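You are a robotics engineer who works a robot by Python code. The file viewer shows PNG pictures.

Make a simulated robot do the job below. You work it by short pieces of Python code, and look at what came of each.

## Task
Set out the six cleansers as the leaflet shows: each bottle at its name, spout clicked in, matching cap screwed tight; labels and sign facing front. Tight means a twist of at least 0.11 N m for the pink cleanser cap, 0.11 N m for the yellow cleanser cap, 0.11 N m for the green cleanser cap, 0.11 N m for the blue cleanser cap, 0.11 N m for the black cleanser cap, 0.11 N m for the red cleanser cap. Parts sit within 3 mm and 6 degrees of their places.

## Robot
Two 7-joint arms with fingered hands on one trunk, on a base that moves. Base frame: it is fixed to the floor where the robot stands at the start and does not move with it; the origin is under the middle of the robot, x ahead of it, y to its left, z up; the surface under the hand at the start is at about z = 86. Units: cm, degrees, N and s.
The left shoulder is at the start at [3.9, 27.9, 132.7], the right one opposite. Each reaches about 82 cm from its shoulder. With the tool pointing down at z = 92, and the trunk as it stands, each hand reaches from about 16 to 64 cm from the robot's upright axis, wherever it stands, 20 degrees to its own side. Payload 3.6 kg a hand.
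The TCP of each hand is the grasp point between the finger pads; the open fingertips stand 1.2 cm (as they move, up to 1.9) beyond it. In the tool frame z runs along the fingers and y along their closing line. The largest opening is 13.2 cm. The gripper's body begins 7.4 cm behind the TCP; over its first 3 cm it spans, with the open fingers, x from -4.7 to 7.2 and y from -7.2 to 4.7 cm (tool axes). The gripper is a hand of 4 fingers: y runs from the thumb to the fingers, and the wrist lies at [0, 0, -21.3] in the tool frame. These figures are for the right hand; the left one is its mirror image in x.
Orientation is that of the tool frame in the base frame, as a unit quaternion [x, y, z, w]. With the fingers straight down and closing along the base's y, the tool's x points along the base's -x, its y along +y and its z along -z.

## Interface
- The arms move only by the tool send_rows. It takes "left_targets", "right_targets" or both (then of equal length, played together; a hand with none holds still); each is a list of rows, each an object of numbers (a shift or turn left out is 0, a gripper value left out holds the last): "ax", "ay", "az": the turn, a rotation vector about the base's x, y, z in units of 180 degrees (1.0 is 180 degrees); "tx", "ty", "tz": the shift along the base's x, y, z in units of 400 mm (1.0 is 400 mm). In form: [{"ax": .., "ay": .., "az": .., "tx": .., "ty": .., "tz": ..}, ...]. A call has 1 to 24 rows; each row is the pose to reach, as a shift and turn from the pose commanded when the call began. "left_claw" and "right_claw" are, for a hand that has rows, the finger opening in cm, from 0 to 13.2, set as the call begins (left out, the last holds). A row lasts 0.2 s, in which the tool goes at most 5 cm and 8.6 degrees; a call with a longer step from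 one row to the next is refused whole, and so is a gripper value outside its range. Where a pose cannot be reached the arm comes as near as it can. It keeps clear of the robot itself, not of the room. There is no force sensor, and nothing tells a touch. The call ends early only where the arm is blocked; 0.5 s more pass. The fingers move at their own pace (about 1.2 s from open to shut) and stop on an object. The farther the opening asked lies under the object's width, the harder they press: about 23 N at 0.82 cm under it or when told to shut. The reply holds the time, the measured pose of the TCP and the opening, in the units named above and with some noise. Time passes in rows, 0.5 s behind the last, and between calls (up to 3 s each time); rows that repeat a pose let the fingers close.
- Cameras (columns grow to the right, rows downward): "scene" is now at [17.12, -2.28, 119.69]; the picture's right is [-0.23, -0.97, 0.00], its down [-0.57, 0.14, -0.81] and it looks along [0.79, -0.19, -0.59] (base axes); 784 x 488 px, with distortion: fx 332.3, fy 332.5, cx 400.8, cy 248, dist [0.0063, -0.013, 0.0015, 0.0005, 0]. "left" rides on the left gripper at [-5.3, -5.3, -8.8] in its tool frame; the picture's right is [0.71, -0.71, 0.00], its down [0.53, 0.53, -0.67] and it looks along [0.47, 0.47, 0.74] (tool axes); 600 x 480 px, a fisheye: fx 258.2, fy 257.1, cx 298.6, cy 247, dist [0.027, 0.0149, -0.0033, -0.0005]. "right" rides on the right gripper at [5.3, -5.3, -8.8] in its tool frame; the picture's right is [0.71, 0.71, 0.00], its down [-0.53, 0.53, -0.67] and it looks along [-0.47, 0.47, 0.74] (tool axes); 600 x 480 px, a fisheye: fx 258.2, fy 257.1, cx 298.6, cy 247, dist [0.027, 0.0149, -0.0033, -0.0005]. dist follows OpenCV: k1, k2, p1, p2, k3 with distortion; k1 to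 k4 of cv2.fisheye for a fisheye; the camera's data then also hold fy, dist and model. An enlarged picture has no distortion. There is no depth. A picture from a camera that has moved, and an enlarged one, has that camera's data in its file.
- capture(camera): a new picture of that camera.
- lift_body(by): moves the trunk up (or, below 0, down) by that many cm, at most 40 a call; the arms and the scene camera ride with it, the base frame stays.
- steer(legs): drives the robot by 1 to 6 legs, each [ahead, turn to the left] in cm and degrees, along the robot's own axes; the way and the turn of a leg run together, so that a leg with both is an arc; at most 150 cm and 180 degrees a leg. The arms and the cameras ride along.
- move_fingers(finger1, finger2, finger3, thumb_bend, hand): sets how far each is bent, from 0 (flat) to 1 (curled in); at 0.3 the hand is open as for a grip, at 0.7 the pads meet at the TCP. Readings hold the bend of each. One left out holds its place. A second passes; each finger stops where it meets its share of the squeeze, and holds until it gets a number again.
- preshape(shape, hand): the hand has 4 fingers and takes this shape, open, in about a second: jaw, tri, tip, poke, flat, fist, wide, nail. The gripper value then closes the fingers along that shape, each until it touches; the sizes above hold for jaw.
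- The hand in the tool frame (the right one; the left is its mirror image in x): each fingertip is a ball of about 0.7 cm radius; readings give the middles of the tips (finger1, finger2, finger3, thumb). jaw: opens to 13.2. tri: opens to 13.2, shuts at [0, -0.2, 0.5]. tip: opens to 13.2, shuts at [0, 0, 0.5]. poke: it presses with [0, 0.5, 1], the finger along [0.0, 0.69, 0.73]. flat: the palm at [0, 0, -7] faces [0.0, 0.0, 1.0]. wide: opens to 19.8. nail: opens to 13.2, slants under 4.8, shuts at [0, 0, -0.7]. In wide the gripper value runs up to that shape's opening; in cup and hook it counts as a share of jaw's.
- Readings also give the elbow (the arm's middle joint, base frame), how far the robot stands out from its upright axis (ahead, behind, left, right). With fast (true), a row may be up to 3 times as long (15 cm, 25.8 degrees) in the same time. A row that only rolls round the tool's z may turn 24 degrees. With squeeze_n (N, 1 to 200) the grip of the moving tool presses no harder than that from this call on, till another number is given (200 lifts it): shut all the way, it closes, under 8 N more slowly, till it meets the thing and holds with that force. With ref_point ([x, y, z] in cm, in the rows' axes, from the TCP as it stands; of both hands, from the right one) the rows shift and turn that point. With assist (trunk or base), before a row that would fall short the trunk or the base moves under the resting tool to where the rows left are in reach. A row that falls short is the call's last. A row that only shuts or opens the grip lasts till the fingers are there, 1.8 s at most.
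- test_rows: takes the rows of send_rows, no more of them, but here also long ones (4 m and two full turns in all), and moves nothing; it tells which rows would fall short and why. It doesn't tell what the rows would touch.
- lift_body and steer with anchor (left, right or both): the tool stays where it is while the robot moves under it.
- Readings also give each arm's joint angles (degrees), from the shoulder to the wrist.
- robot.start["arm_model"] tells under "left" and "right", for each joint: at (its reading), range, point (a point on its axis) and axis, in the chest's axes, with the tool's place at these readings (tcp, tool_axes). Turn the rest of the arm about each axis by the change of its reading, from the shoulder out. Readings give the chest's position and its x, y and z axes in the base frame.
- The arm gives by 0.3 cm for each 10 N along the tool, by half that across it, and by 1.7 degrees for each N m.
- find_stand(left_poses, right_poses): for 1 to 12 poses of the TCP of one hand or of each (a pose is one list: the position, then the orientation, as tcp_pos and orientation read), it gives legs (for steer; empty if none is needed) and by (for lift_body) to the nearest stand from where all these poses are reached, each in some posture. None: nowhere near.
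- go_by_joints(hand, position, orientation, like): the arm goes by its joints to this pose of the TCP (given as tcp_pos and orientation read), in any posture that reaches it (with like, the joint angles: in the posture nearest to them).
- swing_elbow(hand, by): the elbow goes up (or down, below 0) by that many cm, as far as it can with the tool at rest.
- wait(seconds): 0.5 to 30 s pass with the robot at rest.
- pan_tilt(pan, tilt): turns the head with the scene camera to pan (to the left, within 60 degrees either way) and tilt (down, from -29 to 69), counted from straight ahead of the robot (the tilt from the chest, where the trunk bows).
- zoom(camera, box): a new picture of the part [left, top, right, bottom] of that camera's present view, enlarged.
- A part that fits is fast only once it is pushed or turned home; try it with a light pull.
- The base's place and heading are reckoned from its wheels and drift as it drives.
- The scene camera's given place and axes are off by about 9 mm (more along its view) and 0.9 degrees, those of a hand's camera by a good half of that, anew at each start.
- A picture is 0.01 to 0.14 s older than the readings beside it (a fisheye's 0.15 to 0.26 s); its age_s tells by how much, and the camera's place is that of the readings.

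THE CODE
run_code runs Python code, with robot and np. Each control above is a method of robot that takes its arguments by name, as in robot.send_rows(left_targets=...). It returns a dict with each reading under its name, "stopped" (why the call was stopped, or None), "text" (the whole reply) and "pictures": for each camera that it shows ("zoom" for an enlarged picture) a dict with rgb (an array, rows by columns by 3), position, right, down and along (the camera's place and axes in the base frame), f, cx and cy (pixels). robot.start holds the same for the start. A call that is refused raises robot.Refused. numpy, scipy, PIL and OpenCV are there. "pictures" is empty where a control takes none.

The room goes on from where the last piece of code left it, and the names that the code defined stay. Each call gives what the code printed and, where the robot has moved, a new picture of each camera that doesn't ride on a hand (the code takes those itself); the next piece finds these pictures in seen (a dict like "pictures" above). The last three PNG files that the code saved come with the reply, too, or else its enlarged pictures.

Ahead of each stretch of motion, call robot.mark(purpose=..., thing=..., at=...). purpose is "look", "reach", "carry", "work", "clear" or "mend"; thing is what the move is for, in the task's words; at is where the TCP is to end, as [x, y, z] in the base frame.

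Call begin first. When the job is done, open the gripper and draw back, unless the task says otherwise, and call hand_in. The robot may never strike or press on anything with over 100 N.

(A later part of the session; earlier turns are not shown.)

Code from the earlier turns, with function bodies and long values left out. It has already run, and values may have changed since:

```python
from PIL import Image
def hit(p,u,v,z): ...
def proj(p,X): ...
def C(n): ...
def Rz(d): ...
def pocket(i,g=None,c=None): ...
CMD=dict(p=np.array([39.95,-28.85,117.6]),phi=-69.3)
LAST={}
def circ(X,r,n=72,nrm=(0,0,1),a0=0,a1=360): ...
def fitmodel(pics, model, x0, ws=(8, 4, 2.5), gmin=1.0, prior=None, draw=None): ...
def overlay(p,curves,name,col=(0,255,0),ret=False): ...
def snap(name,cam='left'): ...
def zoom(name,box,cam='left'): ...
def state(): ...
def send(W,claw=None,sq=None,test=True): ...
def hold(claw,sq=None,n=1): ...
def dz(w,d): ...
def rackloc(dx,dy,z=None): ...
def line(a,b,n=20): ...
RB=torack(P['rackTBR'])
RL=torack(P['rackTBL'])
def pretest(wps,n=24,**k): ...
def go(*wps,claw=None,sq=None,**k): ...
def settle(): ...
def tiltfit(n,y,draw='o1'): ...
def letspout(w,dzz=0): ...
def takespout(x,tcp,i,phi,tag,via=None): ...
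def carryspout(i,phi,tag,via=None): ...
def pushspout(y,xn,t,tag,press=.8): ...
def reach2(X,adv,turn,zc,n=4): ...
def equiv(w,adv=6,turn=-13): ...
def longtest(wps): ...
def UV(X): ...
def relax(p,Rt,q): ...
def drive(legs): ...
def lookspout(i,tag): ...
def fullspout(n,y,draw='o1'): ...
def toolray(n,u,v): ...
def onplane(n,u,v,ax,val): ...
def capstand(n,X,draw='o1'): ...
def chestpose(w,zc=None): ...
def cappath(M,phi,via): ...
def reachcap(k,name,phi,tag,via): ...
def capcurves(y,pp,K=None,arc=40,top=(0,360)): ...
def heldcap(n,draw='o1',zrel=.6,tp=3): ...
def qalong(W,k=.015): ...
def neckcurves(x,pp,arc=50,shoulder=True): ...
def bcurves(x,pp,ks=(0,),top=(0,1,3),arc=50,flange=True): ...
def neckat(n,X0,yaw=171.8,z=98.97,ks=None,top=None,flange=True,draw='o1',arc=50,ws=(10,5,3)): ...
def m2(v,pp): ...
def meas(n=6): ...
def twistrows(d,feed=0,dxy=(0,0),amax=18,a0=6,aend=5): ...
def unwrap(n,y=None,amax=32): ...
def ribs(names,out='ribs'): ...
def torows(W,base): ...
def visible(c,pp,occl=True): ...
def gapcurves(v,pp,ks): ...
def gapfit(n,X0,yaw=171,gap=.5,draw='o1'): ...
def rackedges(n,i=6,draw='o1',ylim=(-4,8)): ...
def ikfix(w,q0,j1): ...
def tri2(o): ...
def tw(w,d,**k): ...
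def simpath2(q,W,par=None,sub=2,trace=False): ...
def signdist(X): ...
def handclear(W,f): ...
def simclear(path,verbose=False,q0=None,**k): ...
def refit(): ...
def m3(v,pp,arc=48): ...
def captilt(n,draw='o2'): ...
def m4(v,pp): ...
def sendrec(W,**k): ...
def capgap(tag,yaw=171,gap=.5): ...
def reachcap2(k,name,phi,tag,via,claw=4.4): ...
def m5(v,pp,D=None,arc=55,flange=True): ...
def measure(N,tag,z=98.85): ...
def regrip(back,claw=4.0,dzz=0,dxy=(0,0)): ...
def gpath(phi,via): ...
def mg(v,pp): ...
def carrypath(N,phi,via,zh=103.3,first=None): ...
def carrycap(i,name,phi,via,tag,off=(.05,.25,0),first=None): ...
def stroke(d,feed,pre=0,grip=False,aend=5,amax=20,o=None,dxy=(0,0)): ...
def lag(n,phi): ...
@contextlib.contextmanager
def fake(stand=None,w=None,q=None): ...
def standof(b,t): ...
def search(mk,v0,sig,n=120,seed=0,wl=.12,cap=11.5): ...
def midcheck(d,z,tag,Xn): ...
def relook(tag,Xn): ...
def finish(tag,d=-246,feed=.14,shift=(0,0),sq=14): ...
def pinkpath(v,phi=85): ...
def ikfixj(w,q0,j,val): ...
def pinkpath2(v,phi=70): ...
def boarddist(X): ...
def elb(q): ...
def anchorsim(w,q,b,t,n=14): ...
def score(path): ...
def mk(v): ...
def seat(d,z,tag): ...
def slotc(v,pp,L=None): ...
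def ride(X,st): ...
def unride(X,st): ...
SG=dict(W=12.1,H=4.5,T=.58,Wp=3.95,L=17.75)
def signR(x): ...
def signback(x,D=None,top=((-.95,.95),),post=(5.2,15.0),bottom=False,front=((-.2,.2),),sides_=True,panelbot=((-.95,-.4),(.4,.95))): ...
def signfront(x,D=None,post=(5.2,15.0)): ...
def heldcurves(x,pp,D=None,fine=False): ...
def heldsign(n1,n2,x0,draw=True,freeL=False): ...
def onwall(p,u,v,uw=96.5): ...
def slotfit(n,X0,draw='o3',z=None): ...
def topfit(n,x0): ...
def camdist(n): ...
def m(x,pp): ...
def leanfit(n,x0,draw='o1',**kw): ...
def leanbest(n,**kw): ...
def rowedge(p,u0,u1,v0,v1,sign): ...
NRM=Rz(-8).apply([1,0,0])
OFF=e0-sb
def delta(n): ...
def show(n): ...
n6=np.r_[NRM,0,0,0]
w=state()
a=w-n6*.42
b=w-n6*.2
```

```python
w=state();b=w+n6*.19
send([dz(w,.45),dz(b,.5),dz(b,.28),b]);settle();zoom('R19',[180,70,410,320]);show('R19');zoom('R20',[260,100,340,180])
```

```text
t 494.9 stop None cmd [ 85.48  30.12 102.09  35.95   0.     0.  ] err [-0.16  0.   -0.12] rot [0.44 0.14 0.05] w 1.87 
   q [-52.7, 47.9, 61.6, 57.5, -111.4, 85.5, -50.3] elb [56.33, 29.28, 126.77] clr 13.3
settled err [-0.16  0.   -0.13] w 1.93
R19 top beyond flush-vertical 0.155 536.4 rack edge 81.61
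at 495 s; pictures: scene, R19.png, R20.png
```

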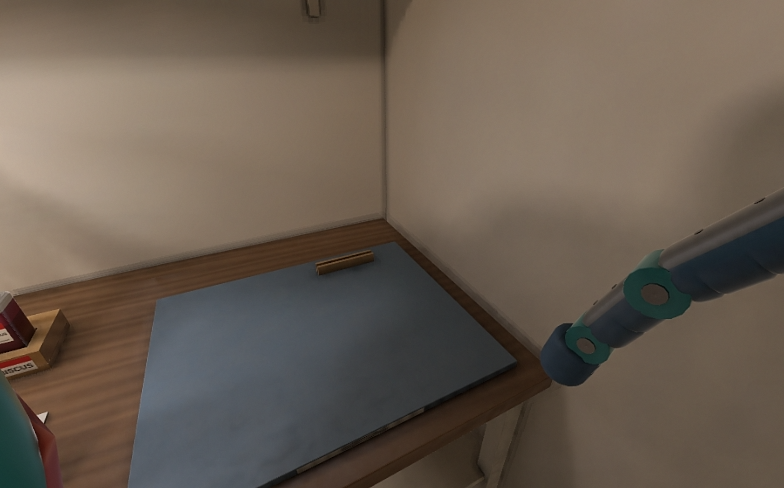

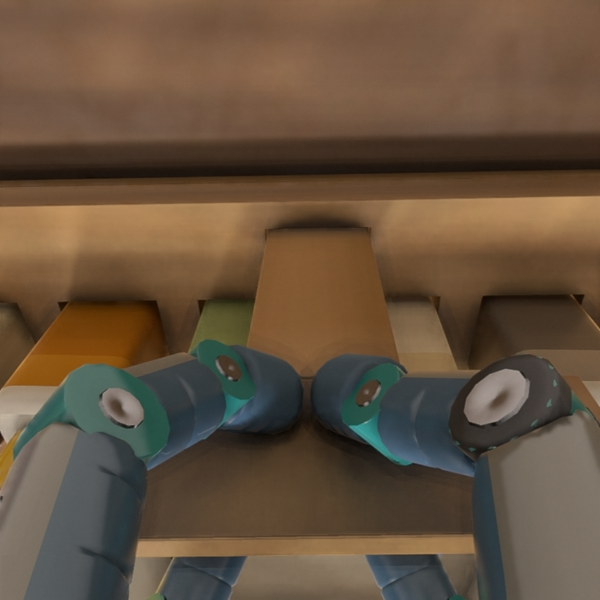

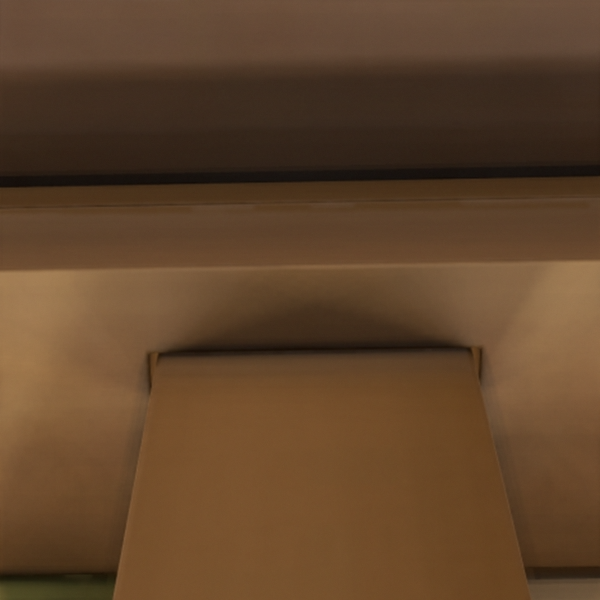

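```python
robot.mark(purpose='clear',thing='sign',at=[80,20,114])
hold(3.8);settle();zoom('R21',[180,70,410,320]);p=C('R21')
g=np.asarray(p['rgb']).astype(float)[:,270:330].mean((1,2));print(g[510:565].round());zoom('R22',[260,100,340,180]);Image.open('R21.png').save('R21.png')
```

```text
t 496.9 stop None cmd [ 85.48  30.12 102.09  35.95   0.     0.  ] err [-0.15 -0.01 -0.17] rot [0.44 0.14 0.05] w 3.81 
   q [-52.7, 47.9, 61.6, 57.6, -111.4, 85.4, -50.3] elb [56.56, 29.18, 126.83] clr 13.4
settled err [-0.15 -0.01 -0.17] w 3.9
[ 79.  79.  79.  79.  79.  79.  79.  79.  79.  79.  78.  78.  78.  78.  78.  78.  78.  78.  78.  77.  77.  77.  77.  77.  77.  76.  76.  76.  76.
  76.  76.  75.  75.  82.  73.  76. 104.  94. 102. 112. 113. 114. 115. 116. 117. 117. 116. 116. 117. 118. 119. 122. 122. 121. 109.]
at 497 s; pictures: scene, R22.png, R21.png
```

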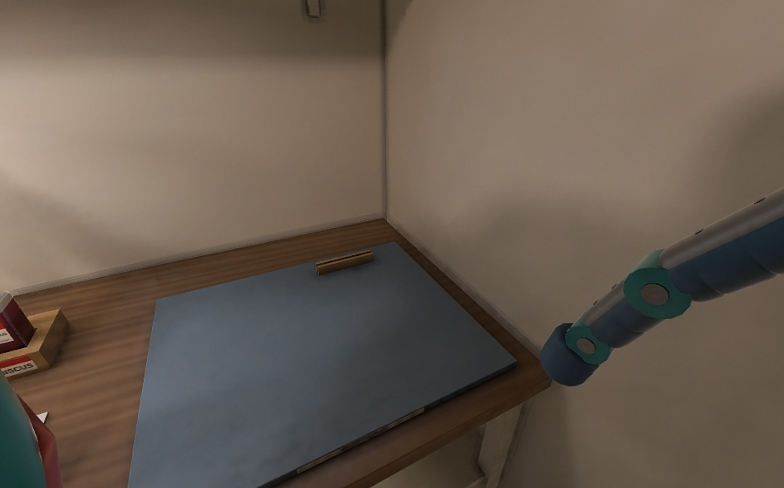

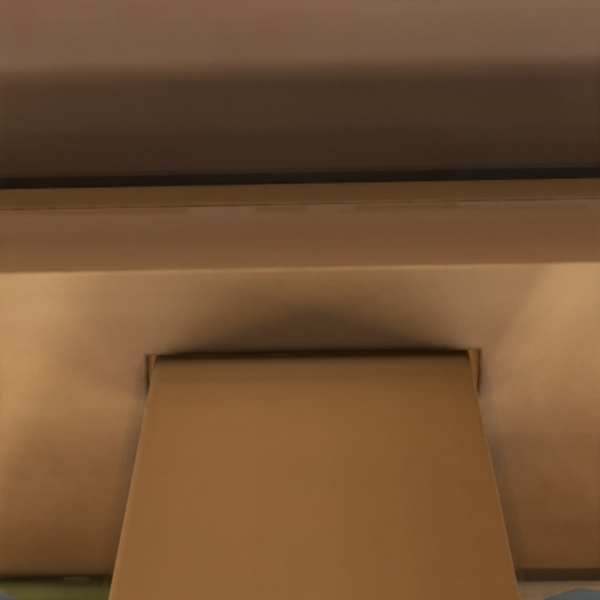

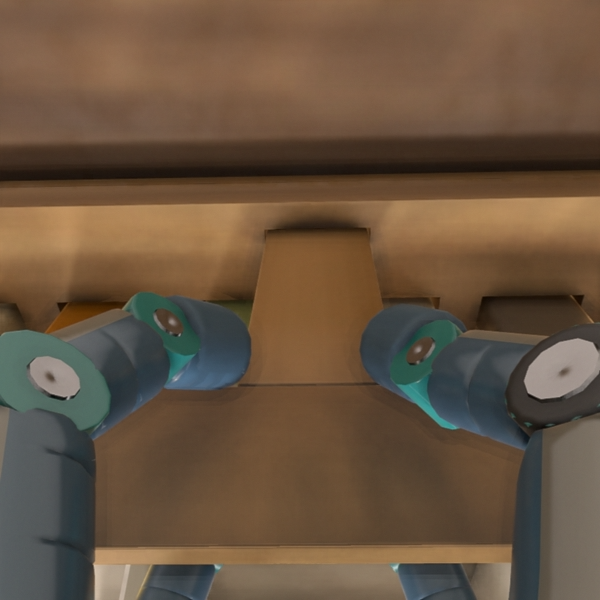

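```python
r=robot.wait(seconds=1.5);LAST['r']=r;zoom('R23',[180,70,410,320]);p=C('R23')
for n in ('R21','R23'):
    p=C(n);vb=rowedge(p,270,330,538,552,1);e=np.mean([hit(p,u+30,rowedge(p,u,u+60,185,215,1),89.7)@NRM for u in (120,420)]);print(n,vb,hit(p,300,vb,105.0)@NRM-.26-(e-OFF-.26))
```

```text
R21 545.4277889740214 -0.038836535677035045
R23 544.3908790332878 -0.005079217796605917
at 499 s; pictures: scene, R23.png
```

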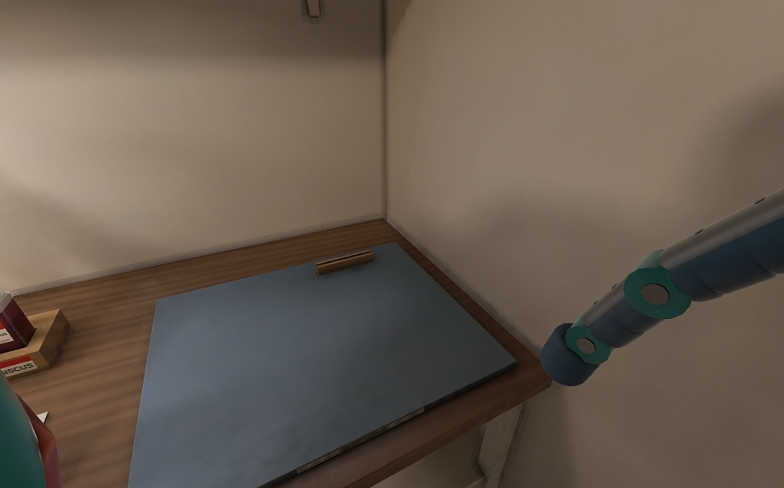

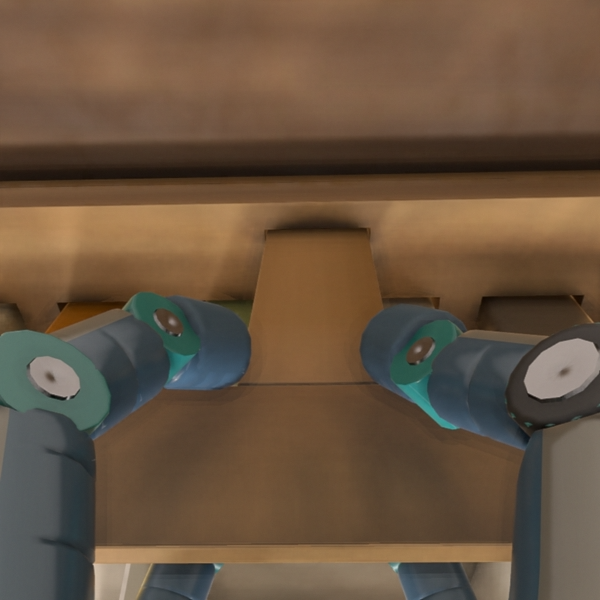

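```python
c=CMD['p'];path=[[c[0]-.1,c[1],109,36],[c[0]-1.5,c[1]-1,112.5,36]];print(simclear(path),pretest(path))
go(*path,rnd=1.5);settle();snap('T0');zoom('T1',[130,20,470,280])
```

```text
{'n': 5, 'elb': 13.9, 'sign': 53.9, 'leaf': 13.9, 'q': [-59.0, 48.0, 75.0, 72.0, -110.0, 100.0, -44.0], 'j7': 50, 'e': [55.0, 32.0, 130.0]} ('every row is in reach', 5)
t 500.9 stop None cmd [ 83.98  29.12 112.5   36.     0.     0.  ] err [-0.01 -0.16 -0.11] rot [0.44 0.14 0.  ] w 3.9 
   q [-62.0, 48.0, 73.5, 71.8, -107.5, 98.3, -42.9] elb [55.22, 31.66, 130.73] clr 19.1
settled err [ 0.   -0.17 -0.11] w 3.9
at 501 s; pictures: scene, T0.png, T1.png
```

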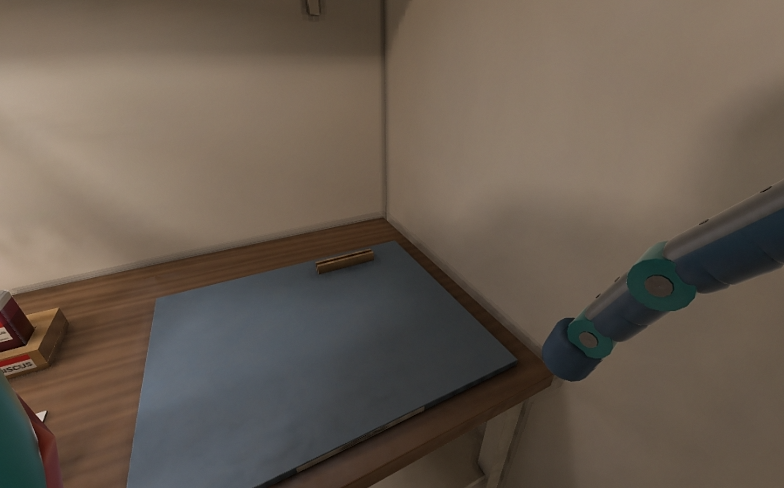

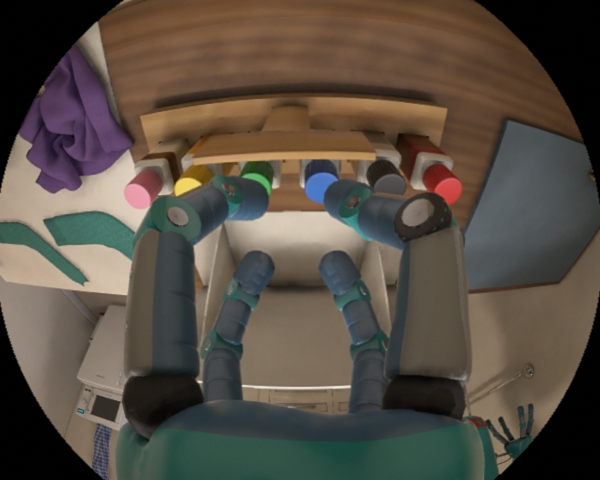

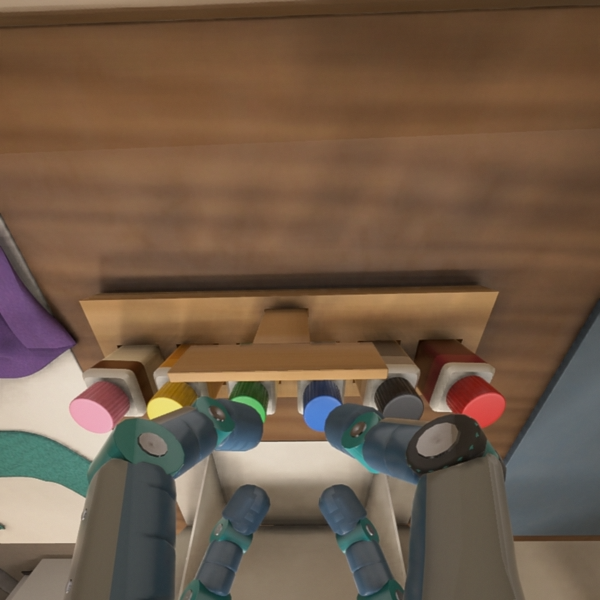

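```python
zoom('T2',[180,60,400,200]);p=C('T2');p1=C('T1')
cs=[line(rackloc(RB[0],RB[1]+.3),rackloc(RB[0],RL[1]-.3),80),line(rackloc(2.5,RB[1]),rackloc(RB[0]-.2,RB[1]),20),line(rackloc(2.5,RL[1]),rackloc(RB[0]-.2,RL[1]),20)];c0=rackloc(0,15.5)
ro,i=fitmodel([p1],lambda x,pp:[(c-c0)@Rz(x[3]).as_matrix().T+c0+x[:3] for c in cs],[-.3,0,0,0],ws=(6,3,2),gmin=.25,prior=[9,9,.05,9]);print('rack',ro,i)
def placed(X): return Rz(ro[3]).apply(X-c0)+c0+ro[:3]
sc=placed(rackloc(4.83,15.5))
def m(x,pp): return signback(x,SG,top=((-.95,.95),),front=((-.95,.95),),panelbot=((-.95,-.4),(.4,.95)),post=(8,14.5))
best=max((fitmodel([p],m,[sc[0]+dx,sc[1],105.0+ro[2],-8,0,0],ws=(8,4,2),gmin=.25,prior=[9,9,9,9,9,9]) for dx in (-.4,-.2,0,.2,.4)),key=lambda t:t[1]);v=best[0];overlay(p,m(v,p),'o1');print('sign',best,'top - slot centre',Rz(8).apply(v[:3]-sc))
cur=[]
for k in range(1,7):
    X=placed(pocket(k));X[2]=100.6+ro[2];uv=proj(C('T0'),X);zoom('tmp',[uv[0]-32,uv[1]-32,uv[0]+32,uv[1]+32]);q=C('tmp')
    x,i=fitmodel([q],lambda x,pp:[circ(np.r_[x,X[2]],1.57,80)],X[:2],ws=(20,10,4),gmin=.3);print(k,Rz(8).apply(np.r_[x-X[:2],0])[:2],i);cur.append(circ(np.r_[x,X[2]],1.57,40))
overlay(p1,cur,'o2')
```

```text
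rack [-0.3   0.07  0.06  0.16] 0.99
sign (array([ 85.28,  29.77, 104.98,  -8.02,  -0.1 ,  -0.  ]), 0.91) top - slot centre [-0.03 -0.02 15.2 ]
1 [-0.01 -0.1 ] 0.55
2 [ 0.02 -0.07] 0.44
3 [-0.08 -0.07] 0.47
4 [-0.07 -0.04] 0.6
5 [-0.12 -0.05] 0.53
6 [-0.1  -0.04] 0.49
at 501 s; pictures: o1.png, tmp.png, o2.png
```

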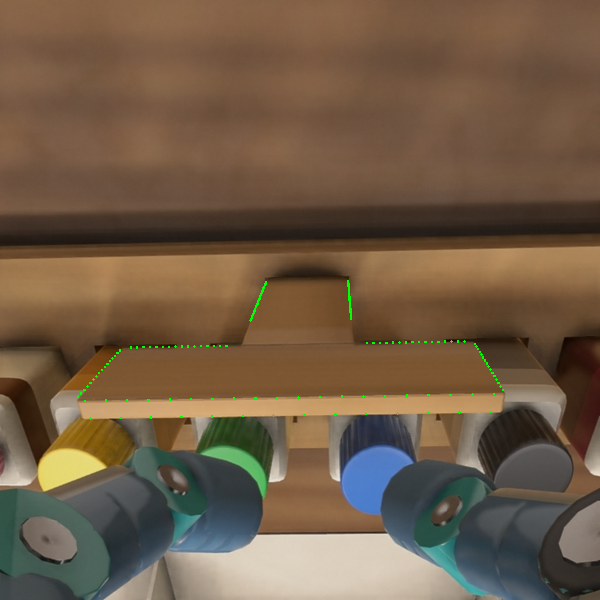

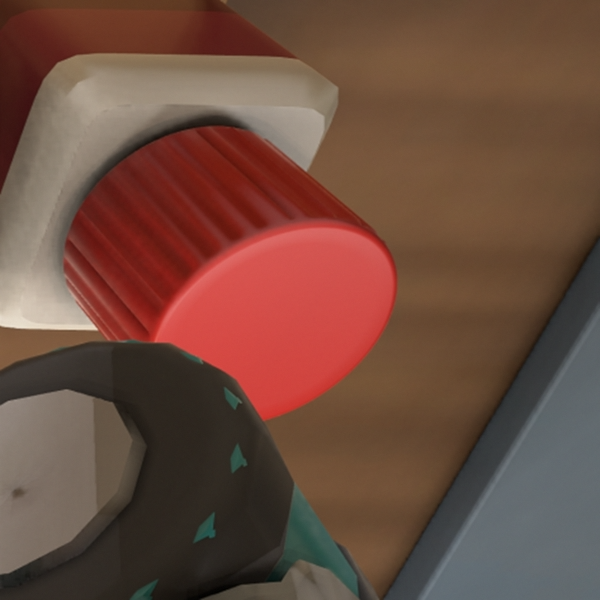

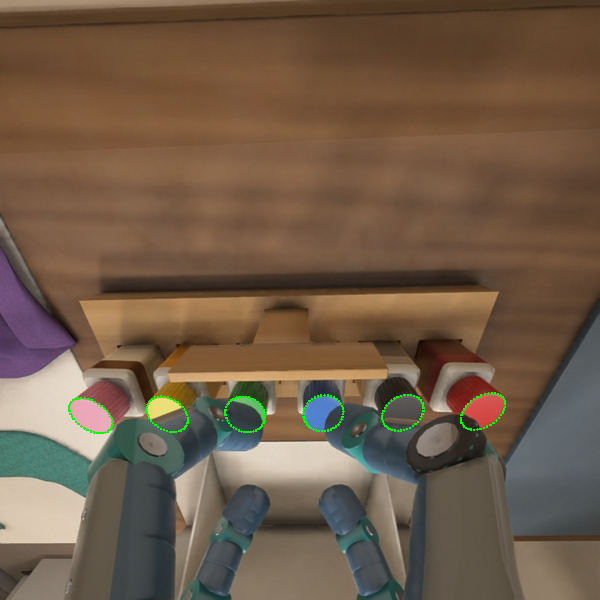

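```python
print(CMD)
path=[[77,5,116,36]]
try:
    print(simclear(path))
except Exception as e:
    print('simclear err',repr(e))
try:
    print(pretest(path))
except Exception as e:
    print('pretest err',repr(e))
```

```text
{'p': array([ 83.98,  29.12, 112.5 ]), 'phi': 36.0, 'tilt': array([0., 0.])}
{'n': 8, 'elb': 16.9, 'sign': 32.0, 'leaf': 12.7, 'q': [-52.0, 58.0, 64.0, 108.0, -101.0, 106.0, 5.0], 'j7': 41, 'e': [60.0, 27.0, 130.0]}
('every row is in reach', 8)
at 501 s; pictures: scene
```

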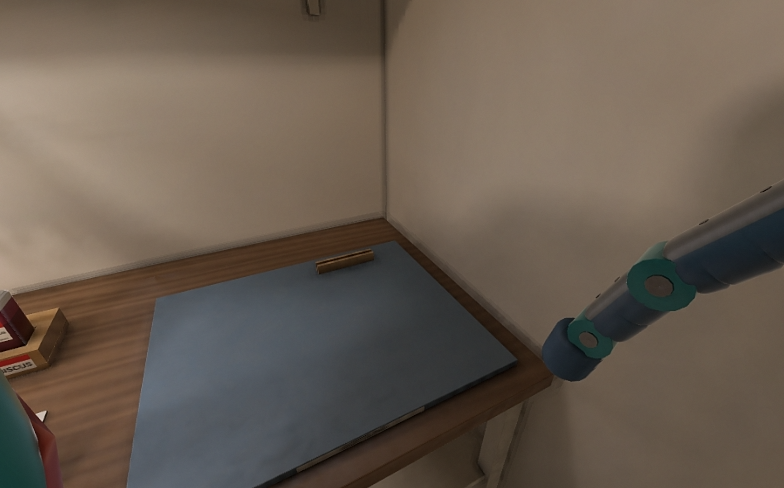

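```python
robot.mark(purpose='clear',thing='sign',at=[77,5,116])
r=go(*path,claw=13.2)
print(r['text'][:1500])
from PIL import Image
p=robot.capture(camera='left')['pictures']['left']
Image.fromarray(p['rgb']).save('final_left.png')
```

```text
t 503.6 stop None cmd [ 77.   5. 116.  36.   0.   0.] err [-0.12 -0.01 -0.05] rot [0.47 0.03 0.  ] w 13.16 
   q [-52.3, 56.5, 64.3, 107.7, -101.3, 106.8, 4.3] elb [60.24, 26.63, 130.16] clr 18.1
t: 503.6
left_tcp_pos: [76.88, 4.99, 115.95]
left_orientation: [-0.309, 0.951, 0.004, 0.001]
left_width: 13.16
left_shape: jaw
left_bend: [0.3, 0.3, 0.3, 0.3]
left_fingertips: [[-7.36, 0.04, 0.54], [-0.03, 7.23, 0.48], [7.3, -0.02, 0.5], [-0.03, -7.23, 0.58]]
left_joint angles: [-52.3, 56.5, 64.3, 107.7, -101.3, 106.8, 4.3]
left_elbow: [60.24, 26.63, 130.16]
right_tcp_pos: [14.26, -20.87, 116.47]
right_orientation: [0.665, 0.747, 0.002, -0.003]
right_width: 13.2
right_shape: jaw
right_bend: [0.3, 0.3, 0.3, 0.3]
right_fingertips: [[7.17, -0.02, 0.47], [-0.07, 7.21, 0.54], [-7.18, -0.03, 0.53], [-0.01, -7.31, 0.52]]
right_joint angles: [130.2, 17.2, -107.5, 115.3, 120.1, -44.3, 12.1]
right_elbow: [-6.43, -25.74, 158.09]
left joints allow a turn about the tool's z of: [170.0, -170.0]
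trunk travel left (down, up): [-64.0, 3.5]
robot x, y, heading: [9.11, 4.34, -83.2]
stands out: [35.0, 25.6, 77.9, 34.6]
chest position: [9.05, 4.23, 136.49]
chest axes: [[0.1162, -0.9932, -0.0005], [0.9932, 0.1162, -0.0001], [0.0001, -0.0005, 1.0]]
head pan, tilt: [48.0, 30.0]
at 504 s; pictures: scene, final_left.png
```

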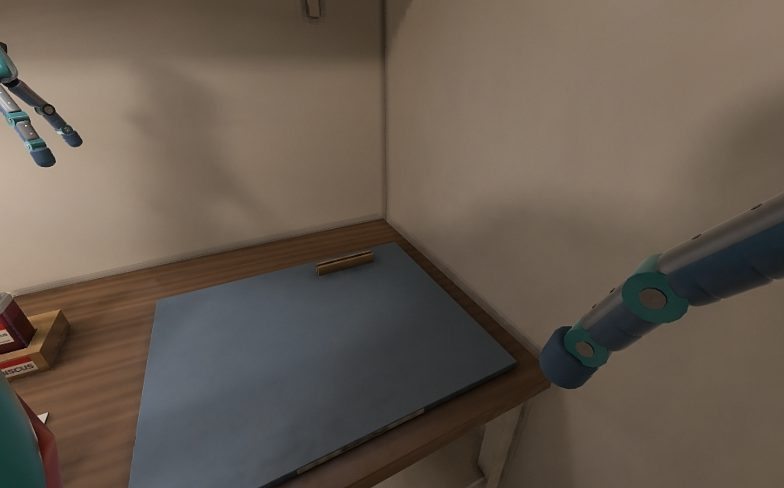

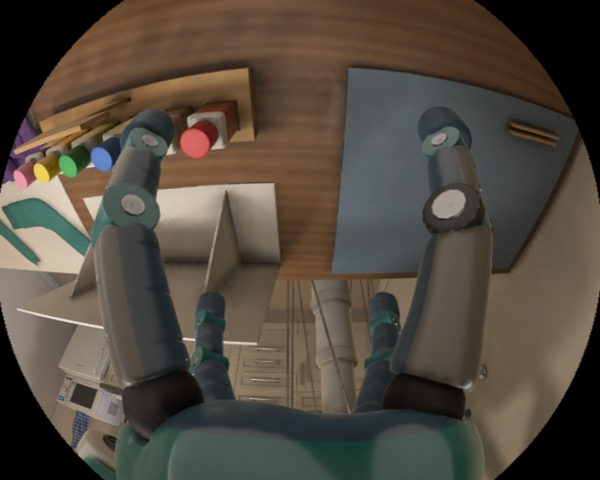

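Request:
hand_in()

```text
Handed in.
```

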